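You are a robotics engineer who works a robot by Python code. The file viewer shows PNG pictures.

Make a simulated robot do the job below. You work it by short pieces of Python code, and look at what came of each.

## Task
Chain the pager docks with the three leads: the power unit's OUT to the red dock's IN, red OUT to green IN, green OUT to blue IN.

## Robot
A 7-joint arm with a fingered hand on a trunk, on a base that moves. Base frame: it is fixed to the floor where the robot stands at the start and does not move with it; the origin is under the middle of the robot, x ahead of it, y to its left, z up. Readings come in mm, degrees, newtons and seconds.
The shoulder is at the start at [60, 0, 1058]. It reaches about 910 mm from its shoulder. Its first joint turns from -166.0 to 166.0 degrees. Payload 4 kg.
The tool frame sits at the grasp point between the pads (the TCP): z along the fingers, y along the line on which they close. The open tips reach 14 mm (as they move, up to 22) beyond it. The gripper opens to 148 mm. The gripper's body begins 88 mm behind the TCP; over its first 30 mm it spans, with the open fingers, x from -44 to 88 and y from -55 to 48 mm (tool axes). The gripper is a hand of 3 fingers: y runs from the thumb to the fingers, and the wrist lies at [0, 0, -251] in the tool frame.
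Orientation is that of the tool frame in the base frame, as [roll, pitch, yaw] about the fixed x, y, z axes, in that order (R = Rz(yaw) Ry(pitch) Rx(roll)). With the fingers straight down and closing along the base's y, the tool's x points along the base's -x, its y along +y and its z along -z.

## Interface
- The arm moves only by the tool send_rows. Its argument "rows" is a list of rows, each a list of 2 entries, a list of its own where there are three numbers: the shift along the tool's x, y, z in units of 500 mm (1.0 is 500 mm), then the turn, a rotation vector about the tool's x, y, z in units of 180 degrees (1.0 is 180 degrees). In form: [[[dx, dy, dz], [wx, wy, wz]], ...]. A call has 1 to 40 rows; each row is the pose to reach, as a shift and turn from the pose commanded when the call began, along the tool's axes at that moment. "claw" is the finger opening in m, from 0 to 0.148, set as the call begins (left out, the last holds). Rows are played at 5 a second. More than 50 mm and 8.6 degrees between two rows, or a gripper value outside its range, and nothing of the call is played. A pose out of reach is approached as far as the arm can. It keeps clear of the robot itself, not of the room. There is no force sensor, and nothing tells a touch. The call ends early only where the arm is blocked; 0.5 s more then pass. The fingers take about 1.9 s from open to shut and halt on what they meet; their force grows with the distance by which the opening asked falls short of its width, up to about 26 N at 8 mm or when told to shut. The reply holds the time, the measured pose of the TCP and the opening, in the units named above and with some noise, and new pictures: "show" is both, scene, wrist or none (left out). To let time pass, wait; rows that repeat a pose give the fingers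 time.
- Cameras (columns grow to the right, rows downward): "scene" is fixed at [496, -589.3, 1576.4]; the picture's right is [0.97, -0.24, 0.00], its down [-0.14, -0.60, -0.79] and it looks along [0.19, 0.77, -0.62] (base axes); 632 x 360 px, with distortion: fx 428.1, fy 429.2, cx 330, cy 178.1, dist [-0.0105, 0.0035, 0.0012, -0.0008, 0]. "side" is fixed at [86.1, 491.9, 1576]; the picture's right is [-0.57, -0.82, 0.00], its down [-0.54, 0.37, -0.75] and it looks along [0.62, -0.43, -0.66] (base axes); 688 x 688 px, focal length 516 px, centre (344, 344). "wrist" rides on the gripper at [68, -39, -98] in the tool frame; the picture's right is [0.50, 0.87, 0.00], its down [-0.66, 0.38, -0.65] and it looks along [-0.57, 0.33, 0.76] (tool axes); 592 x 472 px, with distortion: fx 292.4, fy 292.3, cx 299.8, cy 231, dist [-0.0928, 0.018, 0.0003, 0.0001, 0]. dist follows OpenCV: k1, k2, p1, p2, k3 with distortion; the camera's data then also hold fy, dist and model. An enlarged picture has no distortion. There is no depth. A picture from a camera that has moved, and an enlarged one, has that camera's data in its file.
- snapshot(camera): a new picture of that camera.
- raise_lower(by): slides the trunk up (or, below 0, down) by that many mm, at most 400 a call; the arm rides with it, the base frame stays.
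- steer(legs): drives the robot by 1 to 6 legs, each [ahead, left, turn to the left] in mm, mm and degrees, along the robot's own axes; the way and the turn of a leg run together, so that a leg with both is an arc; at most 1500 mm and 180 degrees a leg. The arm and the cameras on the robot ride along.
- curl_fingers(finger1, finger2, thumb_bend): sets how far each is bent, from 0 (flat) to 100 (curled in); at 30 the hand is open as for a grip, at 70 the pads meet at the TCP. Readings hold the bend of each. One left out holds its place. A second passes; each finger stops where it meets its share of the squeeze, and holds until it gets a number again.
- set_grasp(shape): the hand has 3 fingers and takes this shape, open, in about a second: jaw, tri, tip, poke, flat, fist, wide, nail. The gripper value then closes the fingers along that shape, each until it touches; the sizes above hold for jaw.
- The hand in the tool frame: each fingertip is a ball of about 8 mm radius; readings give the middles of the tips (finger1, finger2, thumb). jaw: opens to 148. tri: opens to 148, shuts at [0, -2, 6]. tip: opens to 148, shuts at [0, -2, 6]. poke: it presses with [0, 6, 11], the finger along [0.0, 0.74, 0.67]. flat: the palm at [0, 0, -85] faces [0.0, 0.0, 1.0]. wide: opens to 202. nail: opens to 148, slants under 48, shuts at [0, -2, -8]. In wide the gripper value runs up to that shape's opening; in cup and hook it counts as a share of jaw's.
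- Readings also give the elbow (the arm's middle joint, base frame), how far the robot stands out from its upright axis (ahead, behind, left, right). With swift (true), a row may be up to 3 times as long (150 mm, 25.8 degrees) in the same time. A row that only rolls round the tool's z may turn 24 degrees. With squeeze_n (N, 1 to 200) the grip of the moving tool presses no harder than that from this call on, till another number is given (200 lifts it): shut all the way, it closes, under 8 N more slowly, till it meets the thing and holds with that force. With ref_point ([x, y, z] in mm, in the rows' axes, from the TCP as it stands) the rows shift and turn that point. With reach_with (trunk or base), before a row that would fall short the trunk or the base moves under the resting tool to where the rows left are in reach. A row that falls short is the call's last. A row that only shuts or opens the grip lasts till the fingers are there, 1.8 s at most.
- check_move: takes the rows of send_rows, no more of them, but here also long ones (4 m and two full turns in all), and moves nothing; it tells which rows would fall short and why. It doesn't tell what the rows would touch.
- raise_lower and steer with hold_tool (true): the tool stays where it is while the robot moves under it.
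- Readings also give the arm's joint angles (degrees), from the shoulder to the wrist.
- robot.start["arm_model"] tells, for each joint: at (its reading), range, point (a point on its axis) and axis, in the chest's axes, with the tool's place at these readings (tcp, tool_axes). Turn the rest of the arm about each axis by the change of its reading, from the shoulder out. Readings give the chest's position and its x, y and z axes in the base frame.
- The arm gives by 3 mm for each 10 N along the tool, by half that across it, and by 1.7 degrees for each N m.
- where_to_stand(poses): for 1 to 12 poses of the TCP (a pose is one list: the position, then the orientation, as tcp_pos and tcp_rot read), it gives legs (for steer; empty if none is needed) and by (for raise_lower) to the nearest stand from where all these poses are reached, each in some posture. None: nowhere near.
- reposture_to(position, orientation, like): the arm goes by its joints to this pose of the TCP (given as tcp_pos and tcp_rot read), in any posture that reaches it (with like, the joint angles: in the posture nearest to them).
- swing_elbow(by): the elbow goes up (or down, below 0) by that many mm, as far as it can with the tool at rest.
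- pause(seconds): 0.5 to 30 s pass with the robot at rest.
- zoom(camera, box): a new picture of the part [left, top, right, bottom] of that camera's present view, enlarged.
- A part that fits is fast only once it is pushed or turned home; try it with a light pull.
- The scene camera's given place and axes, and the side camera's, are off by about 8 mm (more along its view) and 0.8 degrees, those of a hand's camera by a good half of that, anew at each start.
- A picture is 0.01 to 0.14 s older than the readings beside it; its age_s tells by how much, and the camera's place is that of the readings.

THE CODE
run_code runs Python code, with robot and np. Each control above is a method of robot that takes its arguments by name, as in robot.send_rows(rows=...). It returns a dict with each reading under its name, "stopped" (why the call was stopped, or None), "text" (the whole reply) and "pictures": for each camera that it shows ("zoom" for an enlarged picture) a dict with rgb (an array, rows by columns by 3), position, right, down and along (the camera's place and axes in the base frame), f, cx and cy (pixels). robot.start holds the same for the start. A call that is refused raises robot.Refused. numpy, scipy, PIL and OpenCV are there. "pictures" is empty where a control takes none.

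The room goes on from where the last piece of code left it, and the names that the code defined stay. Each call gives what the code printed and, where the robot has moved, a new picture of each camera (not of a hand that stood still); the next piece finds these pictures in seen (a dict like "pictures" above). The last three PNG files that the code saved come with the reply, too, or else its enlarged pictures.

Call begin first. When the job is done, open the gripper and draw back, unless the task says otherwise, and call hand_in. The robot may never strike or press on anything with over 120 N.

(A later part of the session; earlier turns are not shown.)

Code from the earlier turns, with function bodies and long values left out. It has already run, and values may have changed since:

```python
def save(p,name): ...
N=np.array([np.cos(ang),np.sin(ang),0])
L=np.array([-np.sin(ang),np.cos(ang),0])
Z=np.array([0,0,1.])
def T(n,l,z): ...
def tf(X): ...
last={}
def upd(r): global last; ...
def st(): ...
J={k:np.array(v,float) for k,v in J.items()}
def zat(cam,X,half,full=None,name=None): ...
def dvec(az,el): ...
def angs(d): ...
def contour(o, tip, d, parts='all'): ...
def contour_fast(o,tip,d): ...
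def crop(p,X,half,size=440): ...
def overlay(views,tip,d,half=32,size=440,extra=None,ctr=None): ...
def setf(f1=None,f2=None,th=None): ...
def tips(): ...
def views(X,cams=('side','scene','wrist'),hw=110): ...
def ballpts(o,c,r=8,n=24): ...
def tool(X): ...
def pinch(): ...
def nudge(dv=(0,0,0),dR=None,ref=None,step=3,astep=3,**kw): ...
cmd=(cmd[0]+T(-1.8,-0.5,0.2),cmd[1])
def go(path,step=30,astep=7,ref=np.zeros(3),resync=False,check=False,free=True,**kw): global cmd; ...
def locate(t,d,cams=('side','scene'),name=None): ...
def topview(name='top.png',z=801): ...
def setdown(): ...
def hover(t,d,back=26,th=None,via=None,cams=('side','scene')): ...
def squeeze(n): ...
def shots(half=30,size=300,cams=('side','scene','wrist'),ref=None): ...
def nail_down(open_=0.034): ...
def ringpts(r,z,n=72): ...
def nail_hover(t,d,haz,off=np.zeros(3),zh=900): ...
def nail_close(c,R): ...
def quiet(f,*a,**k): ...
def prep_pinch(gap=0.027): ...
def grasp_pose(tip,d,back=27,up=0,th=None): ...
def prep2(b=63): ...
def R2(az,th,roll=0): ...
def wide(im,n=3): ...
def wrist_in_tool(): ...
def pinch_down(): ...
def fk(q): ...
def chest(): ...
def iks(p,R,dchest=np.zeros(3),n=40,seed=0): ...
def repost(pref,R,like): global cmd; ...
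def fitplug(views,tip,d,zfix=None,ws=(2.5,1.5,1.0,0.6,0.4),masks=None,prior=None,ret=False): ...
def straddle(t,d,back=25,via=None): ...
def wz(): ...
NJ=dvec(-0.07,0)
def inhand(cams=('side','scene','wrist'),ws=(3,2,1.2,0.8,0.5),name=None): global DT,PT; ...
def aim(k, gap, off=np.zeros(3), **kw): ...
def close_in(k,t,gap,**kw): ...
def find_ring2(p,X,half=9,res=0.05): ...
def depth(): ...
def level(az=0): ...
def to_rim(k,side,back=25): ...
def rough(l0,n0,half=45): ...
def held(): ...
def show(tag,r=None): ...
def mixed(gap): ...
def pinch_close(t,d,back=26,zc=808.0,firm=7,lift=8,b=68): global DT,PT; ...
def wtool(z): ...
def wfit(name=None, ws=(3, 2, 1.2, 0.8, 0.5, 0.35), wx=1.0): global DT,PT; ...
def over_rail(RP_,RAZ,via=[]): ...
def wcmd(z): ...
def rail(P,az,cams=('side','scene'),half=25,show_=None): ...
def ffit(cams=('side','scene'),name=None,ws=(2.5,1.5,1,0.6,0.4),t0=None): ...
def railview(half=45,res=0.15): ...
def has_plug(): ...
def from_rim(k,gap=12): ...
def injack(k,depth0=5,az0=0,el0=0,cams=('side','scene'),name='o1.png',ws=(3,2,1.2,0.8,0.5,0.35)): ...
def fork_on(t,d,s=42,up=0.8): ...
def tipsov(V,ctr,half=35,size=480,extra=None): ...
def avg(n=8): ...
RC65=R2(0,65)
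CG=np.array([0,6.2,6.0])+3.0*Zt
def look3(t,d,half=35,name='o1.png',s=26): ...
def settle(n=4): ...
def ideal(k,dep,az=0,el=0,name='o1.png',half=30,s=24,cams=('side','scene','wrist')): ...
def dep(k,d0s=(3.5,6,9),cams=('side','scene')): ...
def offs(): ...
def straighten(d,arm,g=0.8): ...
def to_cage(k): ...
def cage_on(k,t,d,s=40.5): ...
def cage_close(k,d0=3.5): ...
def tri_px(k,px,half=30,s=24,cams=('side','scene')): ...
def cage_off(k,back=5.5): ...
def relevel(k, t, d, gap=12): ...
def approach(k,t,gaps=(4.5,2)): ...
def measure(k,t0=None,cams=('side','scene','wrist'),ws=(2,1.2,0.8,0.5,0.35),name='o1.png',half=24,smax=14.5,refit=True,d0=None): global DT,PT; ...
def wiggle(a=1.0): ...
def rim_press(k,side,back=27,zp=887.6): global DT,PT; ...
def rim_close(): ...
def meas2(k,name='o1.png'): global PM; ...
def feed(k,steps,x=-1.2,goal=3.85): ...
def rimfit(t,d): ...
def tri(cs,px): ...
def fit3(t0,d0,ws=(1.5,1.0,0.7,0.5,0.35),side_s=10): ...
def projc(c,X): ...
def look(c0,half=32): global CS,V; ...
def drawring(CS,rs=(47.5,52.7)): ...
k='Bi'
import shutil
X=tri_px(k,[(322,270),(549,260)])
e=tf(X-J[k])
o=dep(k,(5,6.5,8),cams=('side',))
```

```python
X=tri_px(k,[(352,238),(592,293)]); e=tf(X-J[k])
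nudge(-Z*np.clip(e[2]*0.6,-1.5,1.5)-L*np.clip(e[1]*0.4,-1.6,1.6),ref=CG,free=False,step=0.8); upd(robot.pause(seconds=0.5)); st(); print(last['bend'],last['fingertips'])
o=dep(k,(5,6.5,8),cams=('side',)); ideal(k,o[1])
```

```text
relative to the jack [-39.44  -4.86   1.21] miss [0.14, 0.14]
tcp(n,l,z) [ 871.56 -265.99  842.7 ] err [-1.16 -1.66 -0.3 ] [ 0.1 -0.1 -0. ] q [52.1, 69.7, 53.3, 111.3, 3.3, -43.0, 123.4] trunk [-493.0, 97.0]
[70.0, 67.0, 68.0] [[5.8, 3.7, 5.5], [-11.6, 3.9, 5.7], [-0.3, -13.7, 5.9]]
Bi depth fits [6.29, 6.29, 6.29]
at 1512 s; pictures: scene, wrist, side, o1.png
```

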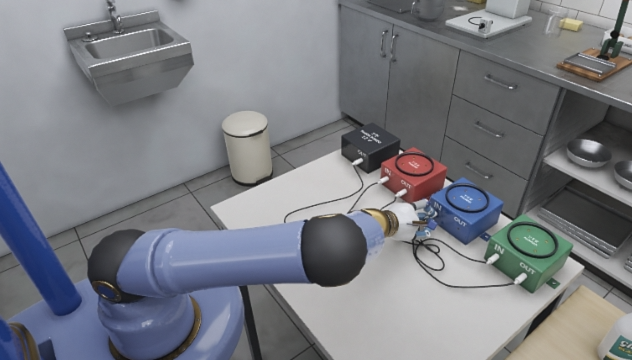

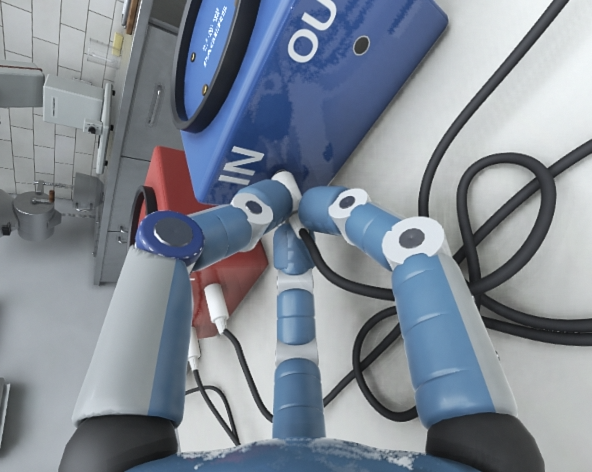

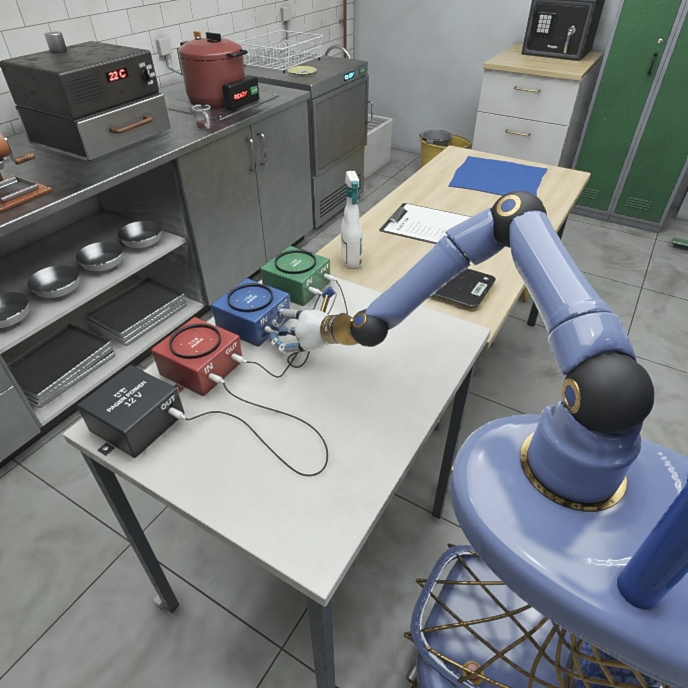

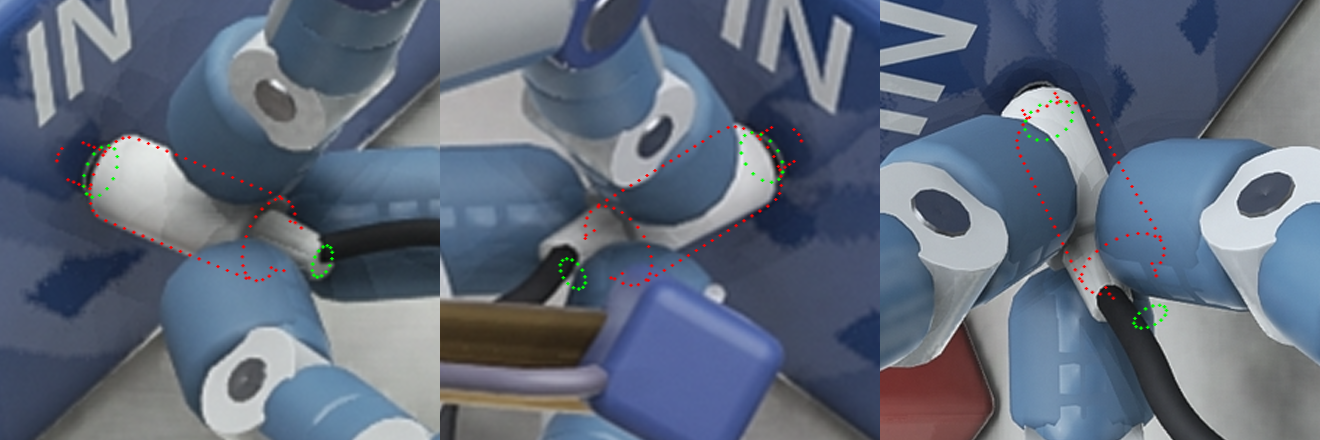

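```python
X=tri_px(k,[(320,256),(560,257)]); e=tf(X-J[k])
nudge(N*3-Z*np.clip(e[2]*0.55,-1.2,1.2)-L*np.clip(e[1]*0.35,-1,1),ref=CG,free=False,step=1.0); upd(robot.pause(seconds=0.5)); st(); wiggle(0.6)
o=dep(k,(6,7.5,9),cams=('side',)); ideal(k,o[1])
```

```text
relative to the jack [-38.98   1.67   2.6 ] miss [0.04, 0.04]
tcp(n,l,z) [ 871.83 -262.94  841.3 ] err [-3.89  1.98 -0.5 ] [0.2 0.  0.1] q [51.7, 70.1, 53.2, 110.8, 3.4, -42.9, 123.3] trunk [-493.0, 97.0]
tcp(n,l,z) [ 874.54 -264.47  842.1 ] err [-1.18  0.45  0.3 ] [-0.  -0.2 -0.1] q [51.8, 70.1, 53.3, 110.4, 3.3, -42.9, 123.3] trunk [-493.0, 97.0]
[69.0, 74.0, 68.0] [[11.3, 0.4, 7.0], [3.5, 9.4, 0.5], [-0.6, -12.3, 5.5]]
Bi depth fits [7.73, 7.73, 7.74]
at 1516 s; pictures: scene, wrist, side, o1.png
```

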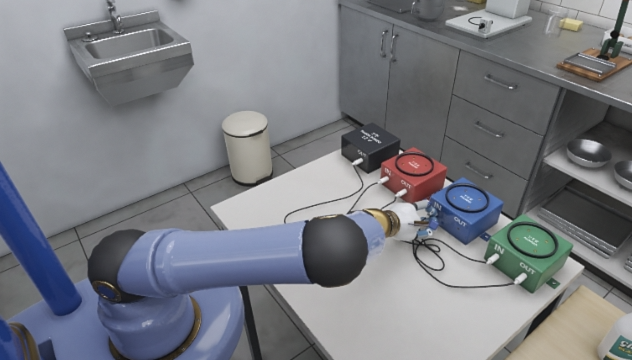

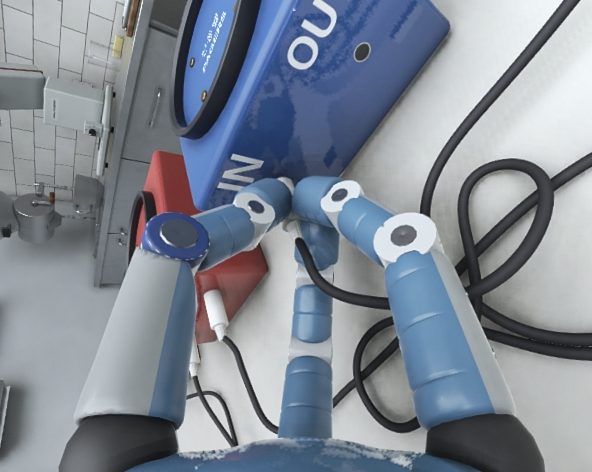

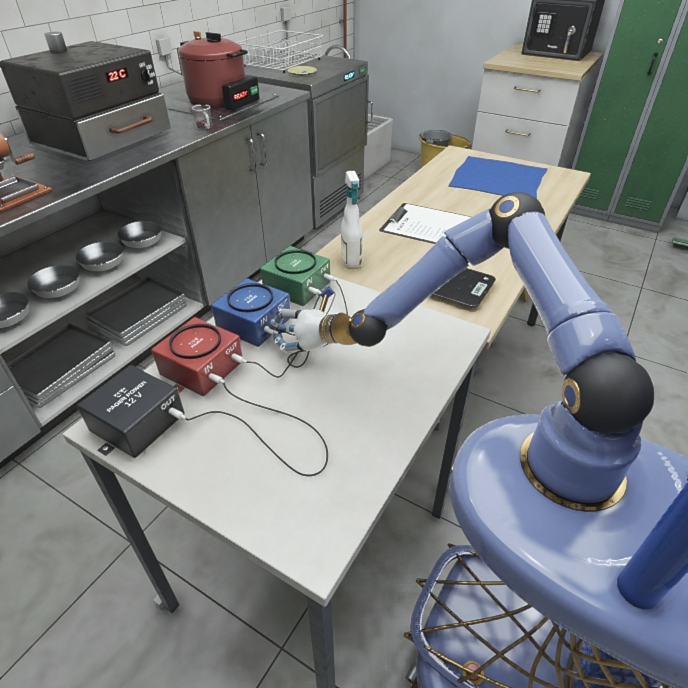

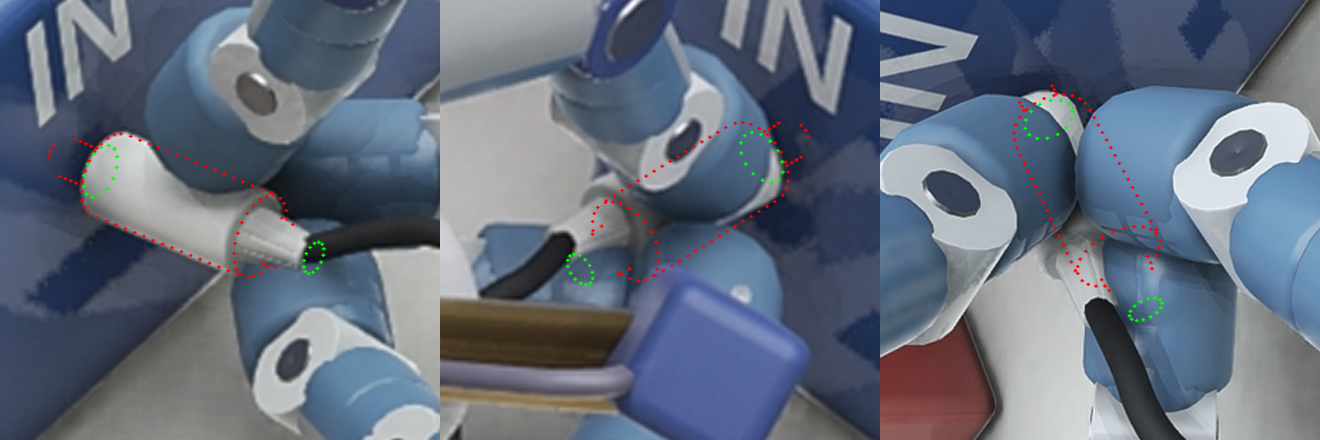

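```python
nudge(-N*1.5-Z*1.0,ref=CG,free=False,step=1); setf(66,66,65); quiet(setf,61,61,60); settle()
p=cmd[0]+cmd[1]@CG
go([(p+Z*15-N*3,RC65),(p+Z*45-N*40,RC65),(p+Z*60-N*60,RC65)],ref=CG,step=8); st()
quiet(setf,48,48); quiet(settle); quiet(setf,62,62,60); settle(); squeeze(5)
t,d,im=injack(k,7.5,-2,-2)
```

```text
bend [66.0, 66.0, 65.0] tips [[13.8, 7.2, 5.9], [-13.0, 7.0, 5.8], [-0.2, -18.8, 5.5]]
bend [61.0, 61.0, 61.0] [[20.0, 12.1, 6.1], [-20.9, 11.9, 6.2], [0.2, -27.0, 5.4]]
tcp(n,l,z) [ 814.57 -264.92  901.8 ] err [0.27 0.   0.75] [-0.   -0.14 -0.07] q [60.5, 59.0, 58.7, 125.7, 7.3, -45.2, 124.7] trunk [-493.0, 97.0]
bend [62.0, 62.0, 60.0] [[20.2, 11.1, 5.8], [-19.4, 11.5, 6.0], [0.2, -27.0, 5.4]]
Bi depth 6.56 az,el [3.4 1.7] axis at the face [-0.   -0.16  0.02]
at 1526 s; pictures: scene, wrist, side, o1.png
```

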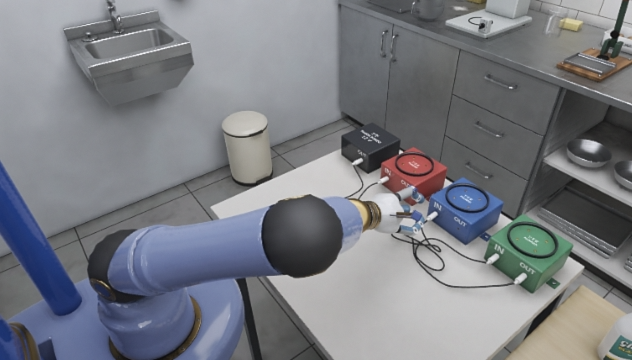

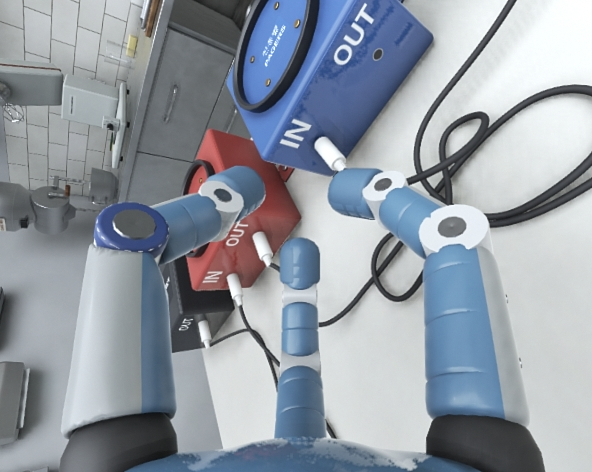

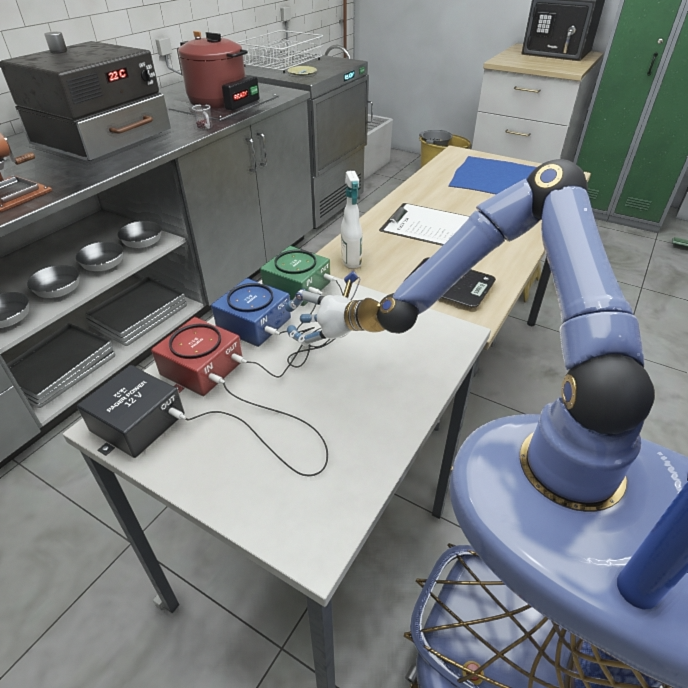

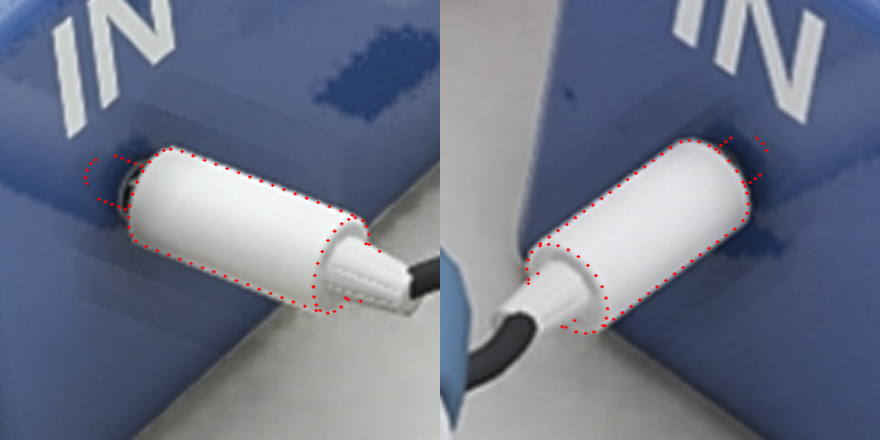

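```python
cage_on(k,t,d,s=40)
cage_close(k,6.6)
nudge(Z*2.2+N*1,ref=CG,free=False,step=1.2,squeeze_n=26); setf(69.2,69.2,68.6); setf(70,70,69.2); st()
print(dep(k,(6,7),cams=('side',))); ideal(k,6.6)
```

```text
every row is in reach
fingertips at the last pose, as now bent (base frame): [[911.0, 93.0, 828.0], [895.0, 130.0, 828.0], [918.0, 118.0, 863.0]]
tcp(n,l,z) [ 870.11 -264.58  839.8 ] err [ 0.26  0.57 -0.78] [-0.   -0.14 -0.07] q [52.6, 70.7, 53.8, 111.3, 3.1, -43.5, 122.4] trunk [-493.0, 97.0]
bend [68.0, 68.0, 66.0] [[10.2, 5.3, 5.8], [-9.5, 6.3, 5.2], [-0.2, -15.3, 6.3]]
bend [68.0, 68.0, 68.0] [[10.3, 6.0, 7.0], [-10.5, 6.5, 5.8], [-0.4, -13.1, 7.2]]
tcp(n,l,z) [ 870.11 -262.61  842.4 ] err [-0.11  0.54  0.56] [-0.  -0.2 -0.1] q [52.4, 70.5, 53.9, 111.6, 3.4, -43.7, 122.4] trunk [-493.0, 97.0]
bend [69.0, 68.0, 68.0] tips [[7.8, 3.9, 7.1], [-10.1, 4.3, 7.1], [-0.7, -12.5, 6.2]]
bend [69.0, 68.0, 67.0] tips [[7.8, 3.9, 7.1], [-10.4, 3.0, 7.0], [0.3, -11.6, 4.3]]
tcp(n,l,z) [ 869.91 -262.08  844.8 ] err [-1.31  1.07  0.76] [ 0.1 -0.1 -0.1] q [51.6, 69.1, 53.0, 111.7, 3.4, -43.5, 124.1] trunk [-493.0, 97.0]
Bi depth fits [7.73, 7.73]
[7.73, 7.73]
at 1540 s; pictures: scene, wrist, side, o1.png
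```

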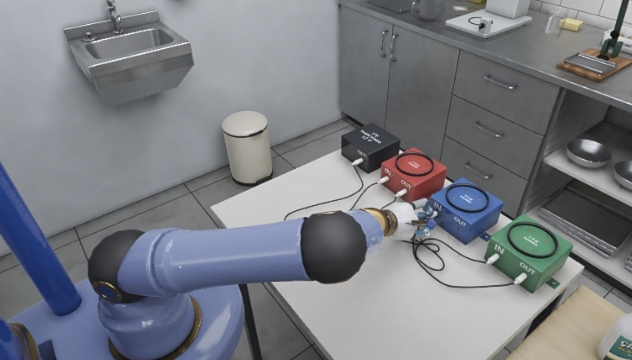

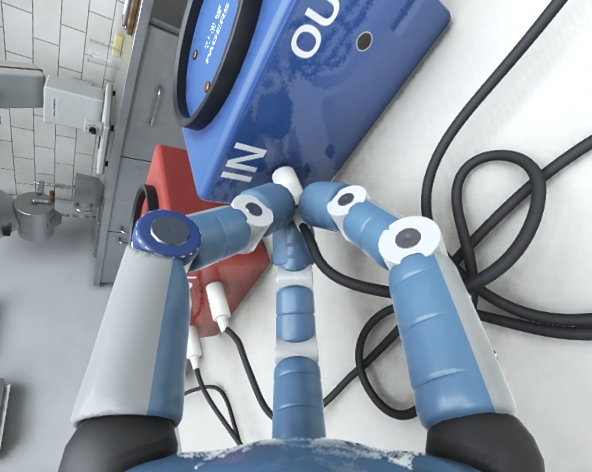

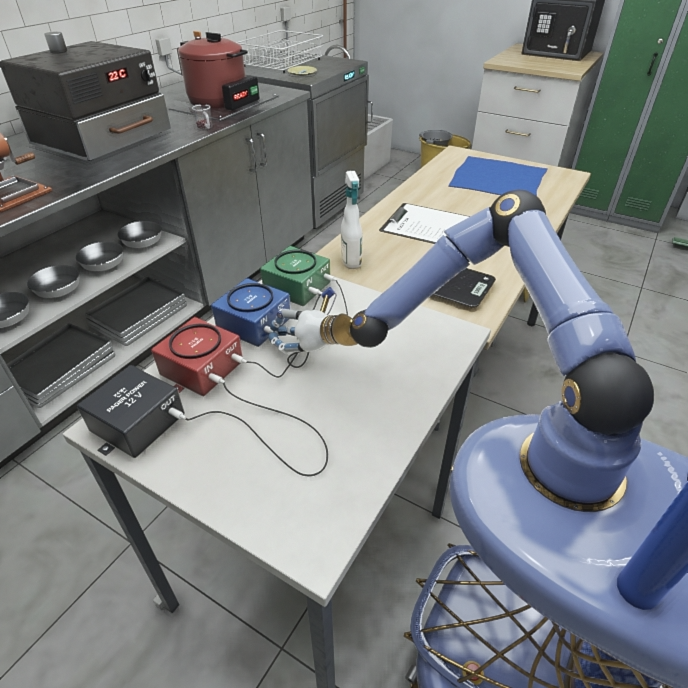

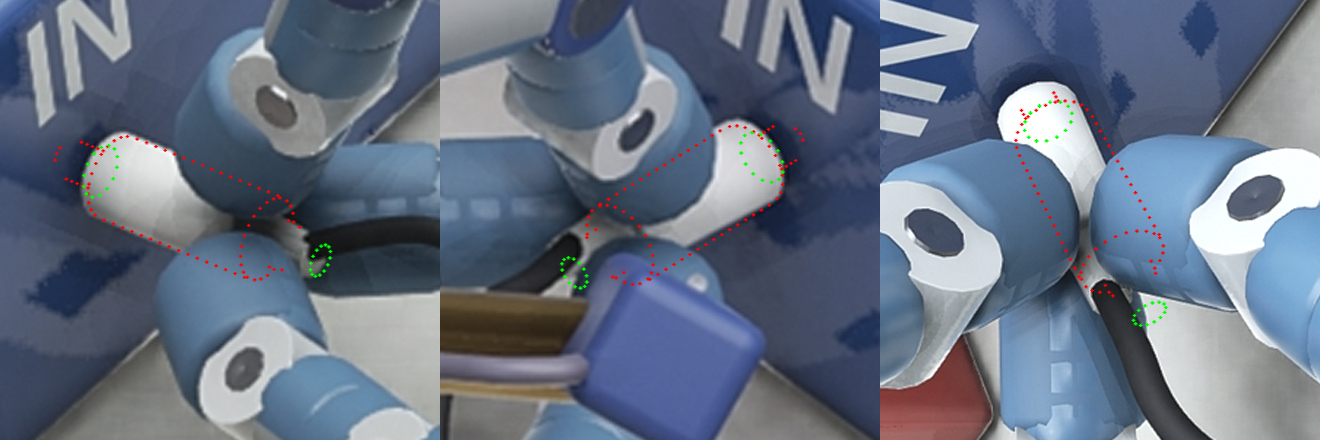

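```python
nudge(N*4-L*0.5-Z*0.6,ref=CG,free=False,step=1.0); upd(robot.pause(seconds=0.5)); st(); print(last['bend'],last['fingertips'])
o=dep(k,(7.5,8.5,9.3),cams=('side',)); ideal(k,o[1])
```

```text
tcp(n,l,z) [ 871.91 -262.75  842.5 ] err [-3.31  0.89 -0.94] [-0.   0.1  0. ] q [51.5, 69.3, 52.8, 111.1, 3.5, -42.9, 124.0] trunk [-493.0, 97.0]
[70.0, 67.0, 68.0] [[5.6, 4.0, 6.5], [-11.3, 5.0, 7.7], [-0.2, -8.6, 5.1]]
Bi depth fits [8.07, 8.06, 8.06]
at 1543 s; pictures: scene, wrist, side, o1.png
```

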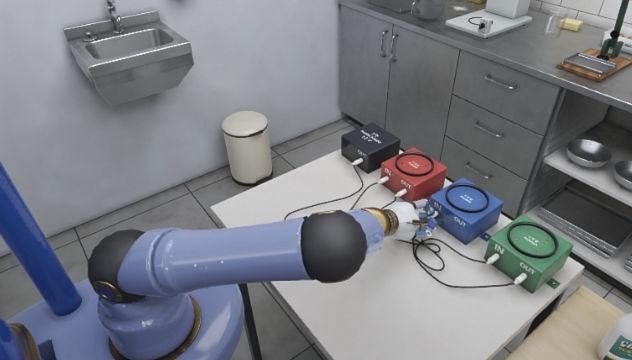

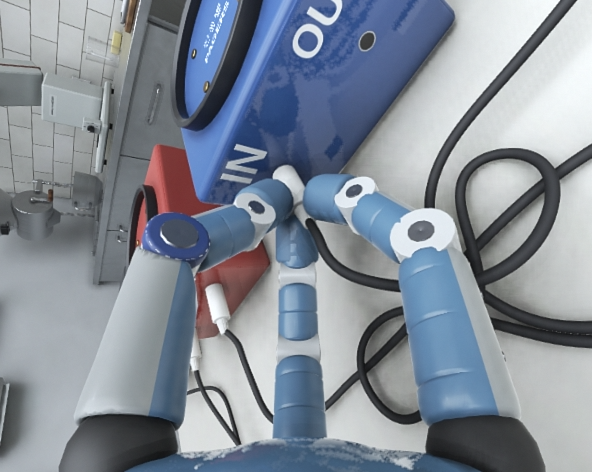

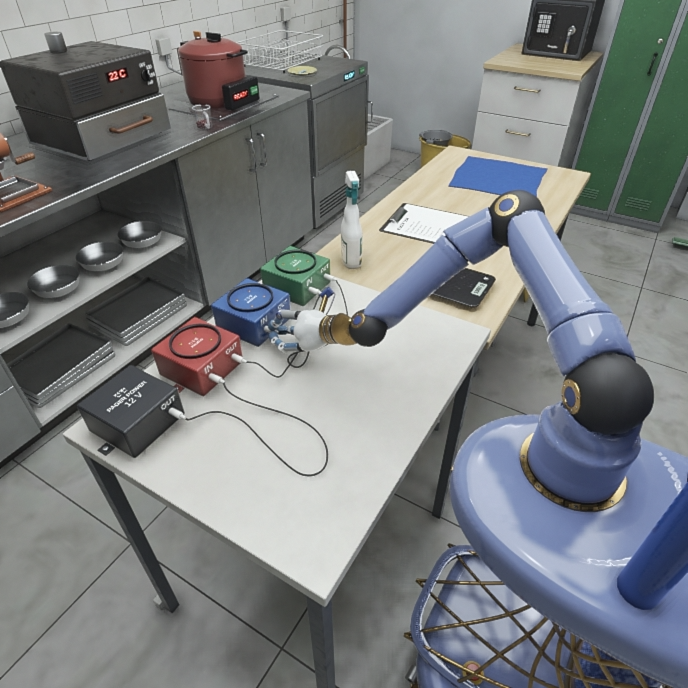

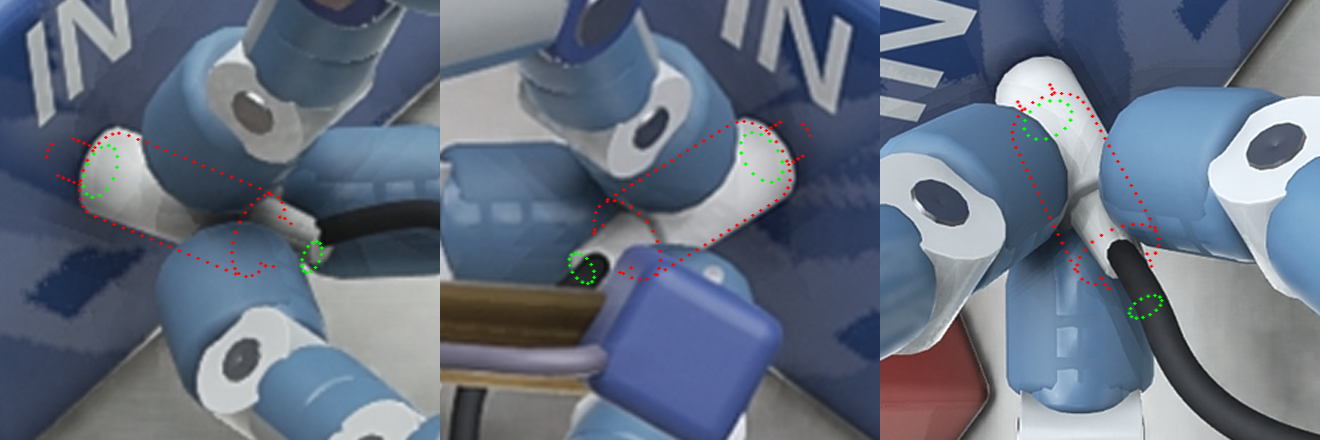

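```python
X=tri_px(k,[(318,240),(590,268)]); e=tf(X-J[k])
nudge(N*2.5-Z*np.clip(e[2]*0.55,-1.0,1.0)-L*np.clip(e[1]*0.35,-0.8,0.8),ref=CG,free=False,step=0.8); upd(robot.pause(seconds=0.5)); st(); print(last['bend'],last['fingertips'])
o=dep(k,(8,8.8,9.4),cams=('side',)); ideal(k,9.4)
```

```text
relative to the jack [-36.27  -1.62   1.69] miss [0.27, 0.27]
off by [-5.33 -0.32 -1.01] 0.1 None
tcp(n,l,z) [ 873.2  -262.56  842.4 ] err [-4.52  0.52 -0.11] [0.1 0.1 0.1] q [51.2, 69.4, 52.8, 110.6, 3.6, -42.6, 123.9] trunk [-493.0, 97.0]
[69.0, 69.0, 68.0] [[9.7, 2.9, 5.5], [-8.8, 2.1, 5.7], [-0.1, -13.2, 5.7]]
Bi depth fits [7.99, 8.73, 9.4]
at 1545 s; pictures: scene, wrist, side, o1.png
```

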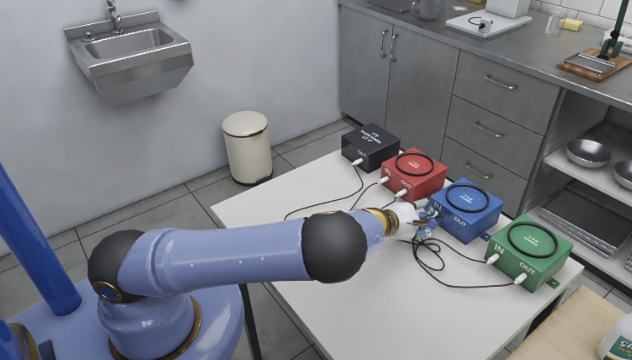

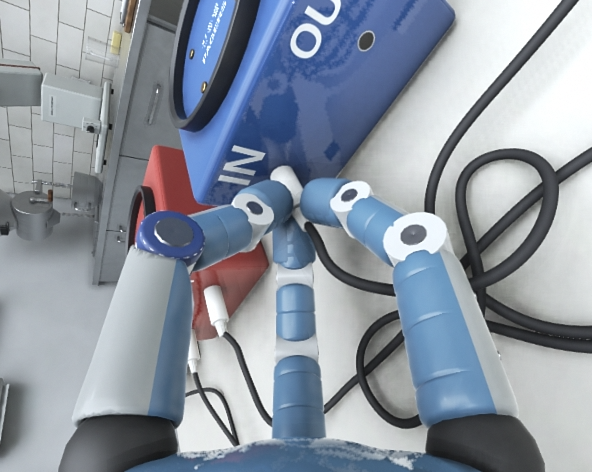

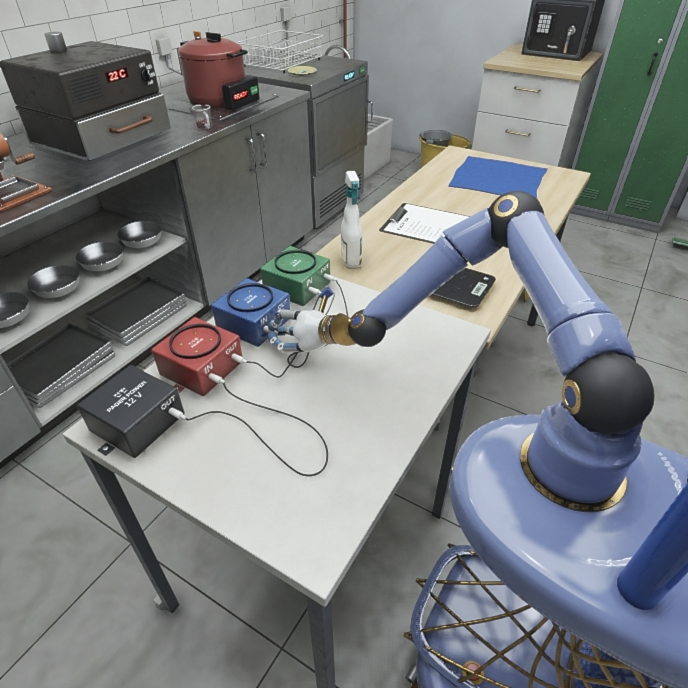

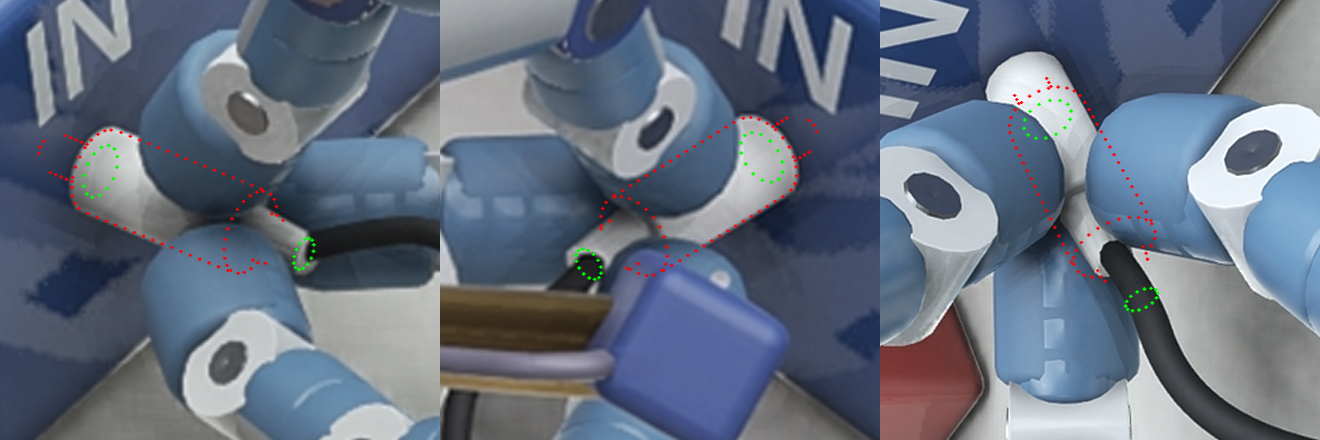

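```python
nudge(N*1.0,ref=CG,free=False,step=1.0); upd(robot.pause(seconds=0.5)); st()
ideal(k,9.4,name='o2.png')
cage_off(k,back=4)
```

```text
tcp(n,l,z) [ 873.02 -261.5   841.2 ] err [-5.7   1.59 -1.31] [-0.   0.3  0.1] q [51.1, 69.4, 52.7, 110.4, 3.8, -42.4, 123.8] trunk [-493.0, 97.0]
tcp(n,l,z) [ 871.99 -263.56  842.2 ] err [-2.73 -0.47 -0.31] [-0.1 -0.   0.1] q [51.4, 69.3, 52.8, 110.9, 3.5, -42.8, 123.8] trunk [-493.0, 97.0]
bend [61.0, 61.0, 60.0] [[20.9, 12.1, 5.8], [-22.1, 12.2, 5.8], [0.4, -26.1, 7.2]]
tcp(n,l,z) [ 792.98 -262.53  921.2 ] err [-1.31  0.41 -0.98] [-0.07 -0.   -0.  ] q [63.4, 54.2, 61.0, 130.3, 8.9, -45.0, 126.3] trunk [-493.0, 97.0]
Bi depth 9.18 az,el [-1.   1.1] axis at the face [-0.   -0.02  0.  ]
at 1552 s; pictures: scene, wrist, side, o2.png, o1.png
```

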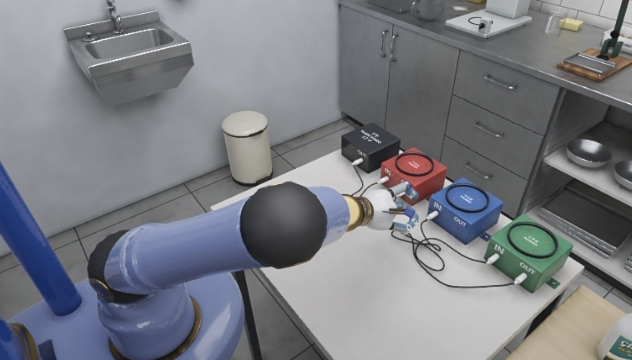

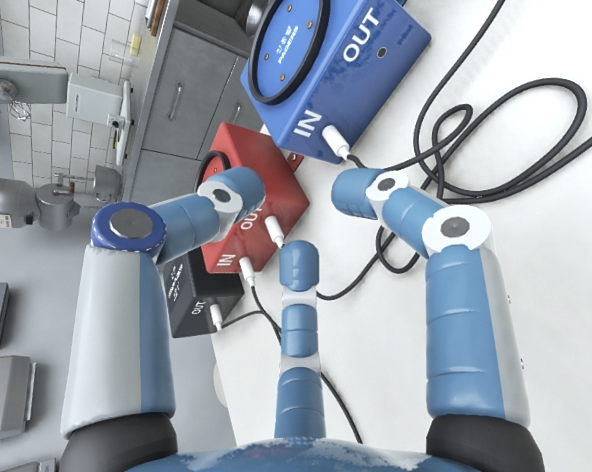

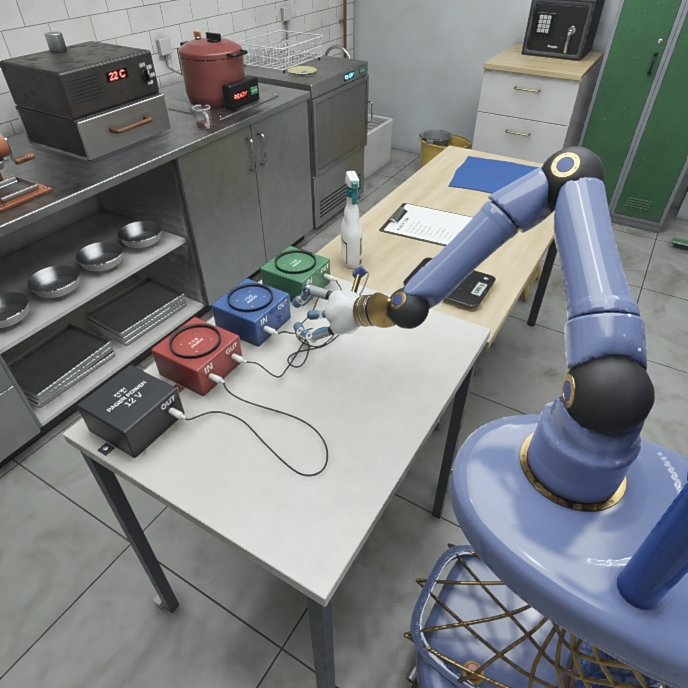

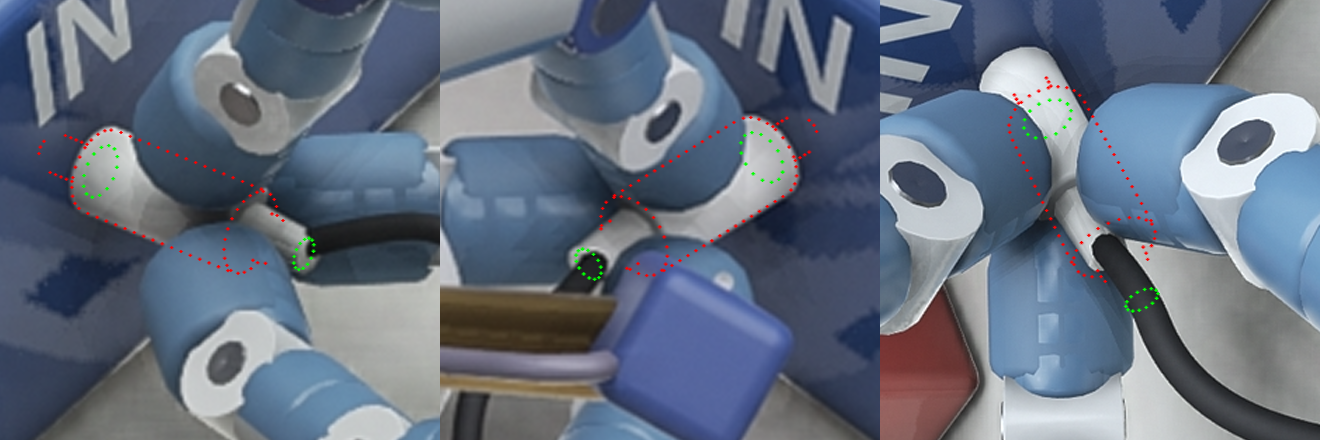

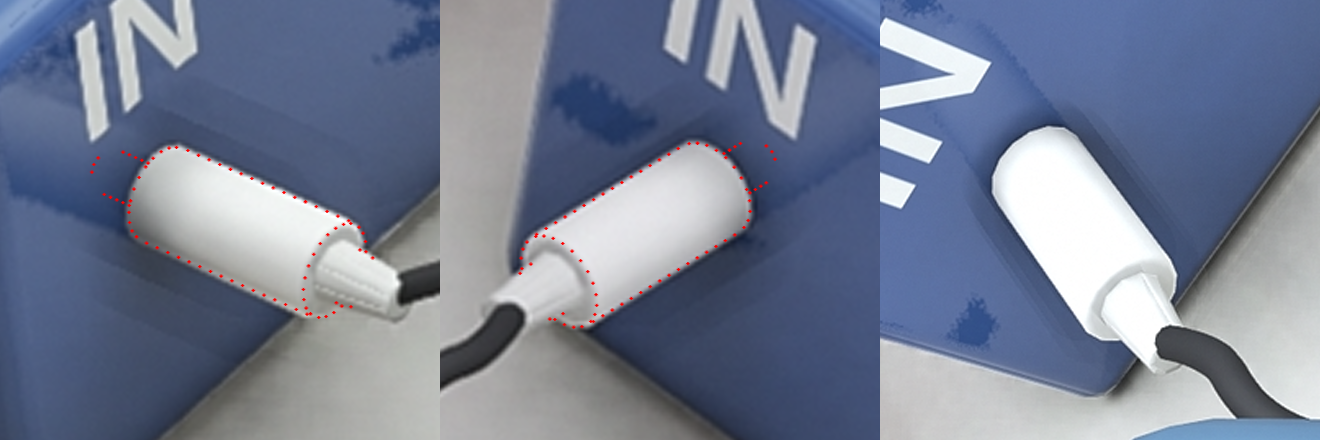

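```python
nudge(Z*50,ref=CG,step=12); nudge(squeeze_n=26); upd(robot.set_grasp(shape='jaw')); upd(robot.pause(seconds=1.0)); print(last['bend'],last['fingertips'])
Rv=R2(0,22); ims={}
order=['Bi','Gi','Go','Ro','Ri','Po']
full=[(T(860,tf(J['Bi'])[1],965),Rv)]+[(T(901,tf(J[kk])[1],925),Rv) for kk in order]
s=go(full,check=True); print(s)
if 'every row' in s:
    go(full[:1],step=15,astep=5)
    for kk,pp in zip(order,full[1:]):
        go([pp],step=20); upd(robot.pause(seconds=0.5))
        z=zat('wrist',J[kk]-NJ*12,48); ims[kk]=crop(z,J[kk]-NJ*12,24,440)['rgb']; print(kk,'camera',tf(np.array(z['position'])-J[kk]))
    st()
    save(np.vstack([np.hstack([ims[x] for x in ('Po','Ri','Ro')]),np.hstack([ims[x] for x in ('Gi','Go','Bi')])]),'o1.png')
```

```text
[29.0, 30.0, 30.0] [[71.5, 40.6, 6.3], [-71.7, 40.6, 5.8], [-0.1, -81.3, 6.1]]
would fall short: row 18 (row 18: the arm is stretched; short by 10.0 mm and 0.0 degrees; another posture of the arm reaches the last pose; with reach_with the robot looks for a place from which the rows are in reach)
fingertips at the last pose, as now bent (base frame): [[808.0, 311.0, 904.0], [750.0, 441.0, 904.0], [883.0, 423.0, 950.0]]
at 1556 s; pictures: scene, wrist, side
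```

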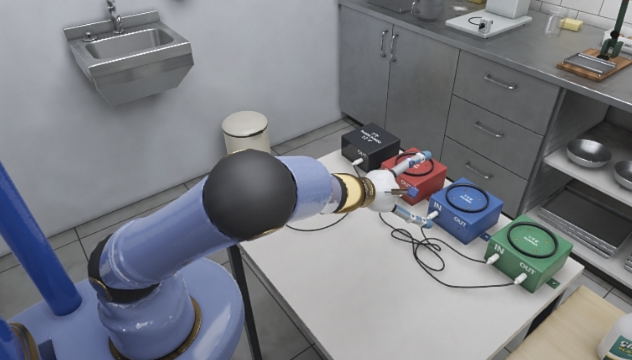

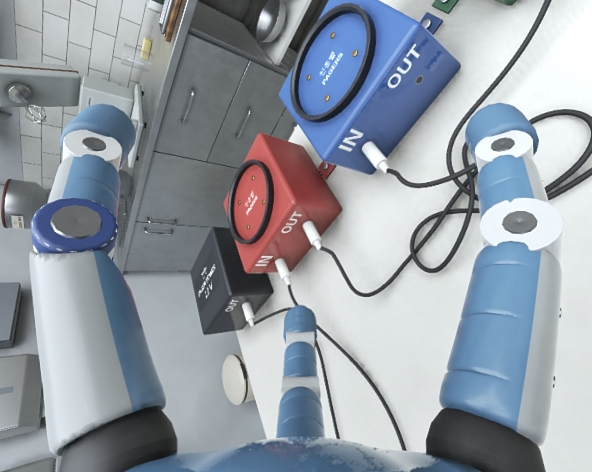

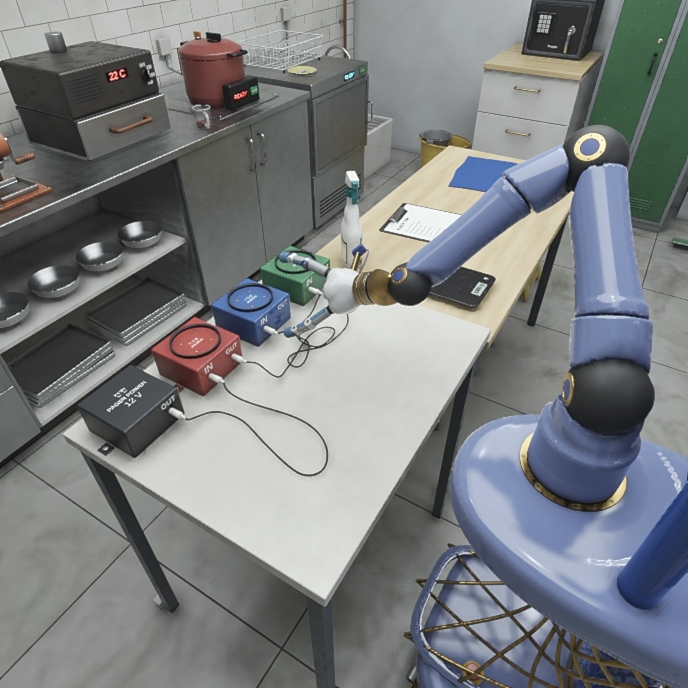

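```python
Rv=R2(0,32); ims={}
full=[(T(860,tf(J['Bi'])[1],975),Rv)]+[(T(920,tf(J[kk])[1]+(25 if kk=='Go' else 0),932),Rv) for kk in order]
s=go(full,check=True); print(s)
if 'every row' in s:
    go(full[:1],step=15,astep=5)
    for kk,pp in zip(order,full[1:]):
        go([pp],step=20); upd(robot.pause(seconds=0.5))
        z=zat('wrist',J[kk]-NJ*12,48); ims[kk]=crop(z,J[kk]-NJ*12,24,440)['rgb']; print(kk,'camera',tf(np.array(z['position'])-J[kk]))
    st()
    save(np.vstack([np.hstack([ims[x] for x in ('Po','Ri','Ro')]),np.hstack([ims[x] for x in ('Gi','Go','Bi')])]),'o1.png')
```

```text
every row is in reach
fingertips at the last pose, as now bent (base frame): [[829.0, 320.0, 905.0], [771.0, 451.0, 905.0], [895.0, 428.0, 970.0]]
Bi camera [ -7.11 -68.69 200.61]
Gi camera [ -4.8  -68.35 199.63]
Go camera [ -6.89 -43.58 198.11]
Ro camera [ -6.89 -70.07 198.13]
Ri camera [ -4.05 -70.11 196.93]
Po camera [ -6.04 -68.39 197.36]
tcp(n,l,z) [919.91  27.74 930.2 ] err [-0.03  0.82 -1.42] [-0.07 -0.07 -0.14] q [-49.8, 67.3, -66.0, 62.3, 62.3, 49.3, 172.8] trunk [-493.0, 97.0]
at 1572 s; pictures: scene, wrist, side, o1.png
```

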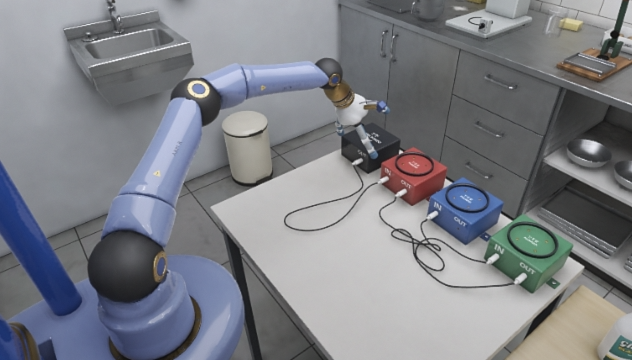

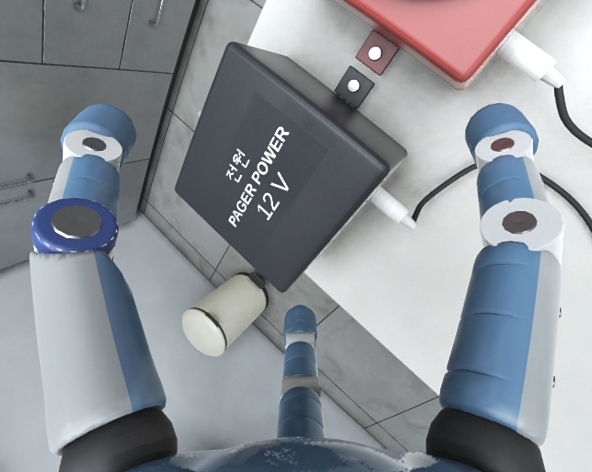

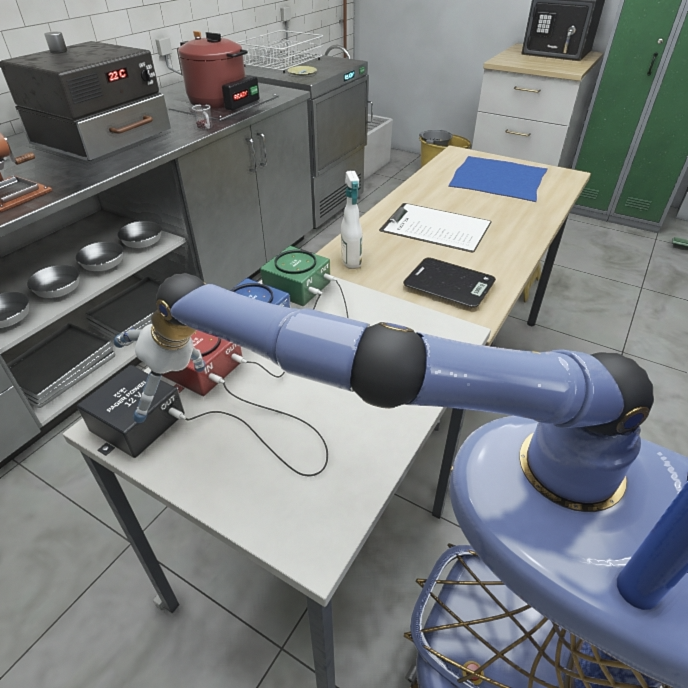

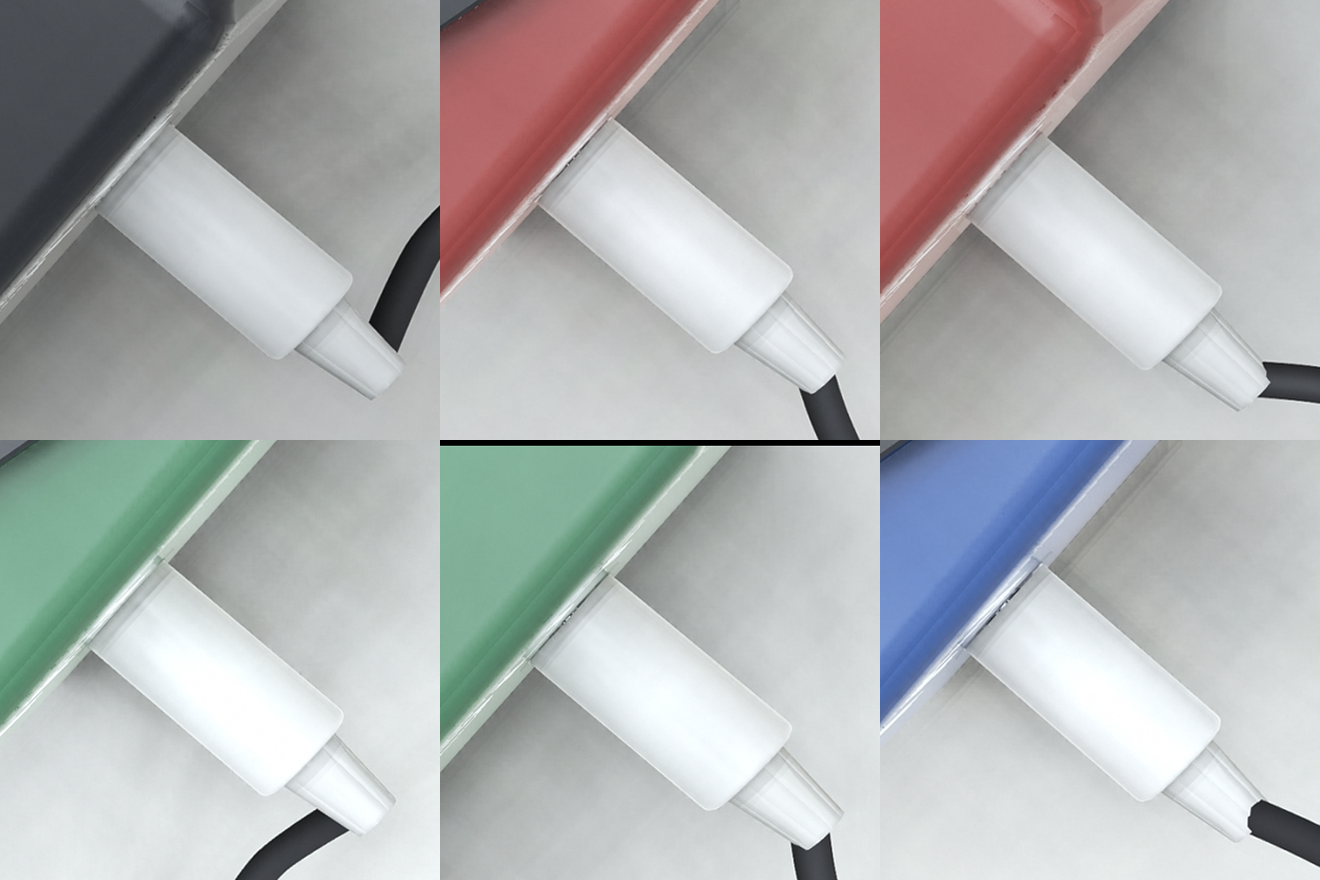

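```python
k='Bi'; j=tf(J[k])
path=[(T(860,-20,985),R2(0,40)),(T(800,-150,975),R2(0,52)),(T(800,j[1],945),RC65)]
s=go(path,ref=CG,check=True); print(s)
if 'every row' in s:
    go(path,ref=CG,step=20,astep=5); st(); print('elbow',tf(np.array(last['elbow'])))
    quiet(setf,48,48,48); quiet(settle); quiet(setf,62,62,60); settle(); squeeze(5)
    t,d,im=injack(k,9.2,0,1)
```

```text
every row is in reach
fingertips at the last pose, as now bent (base frame): [[854.0, 14.0, 911.0], [796.0, 144.0, 911.0], [873.0, 100.0, 1022.0]]
tcp(n,l,z) [ 796.62 -259.99  952.5 ] err [-0.42  2.4   1.76] [ 0.   -0.   -0.07] q [-44.4, 54.4, -68.6, 129.8, 149.7, 61.9, 60.0] trunk [-493.0, 97.0]
elbow [ 455.29  -20.34 1243.8 ]
bend [62.0, 62.0, 60.0] [[19.8, 11.8, 6.3], [-21.0, 11.8, 6.7], [0.0, -26.8, 6.5]]
Bi depth 9.23 az,el [-1.1  1.1] axis at the face [0.   0.03 0.05]
at 1581 s; pictures: scene, wrist, side, o1.png
```

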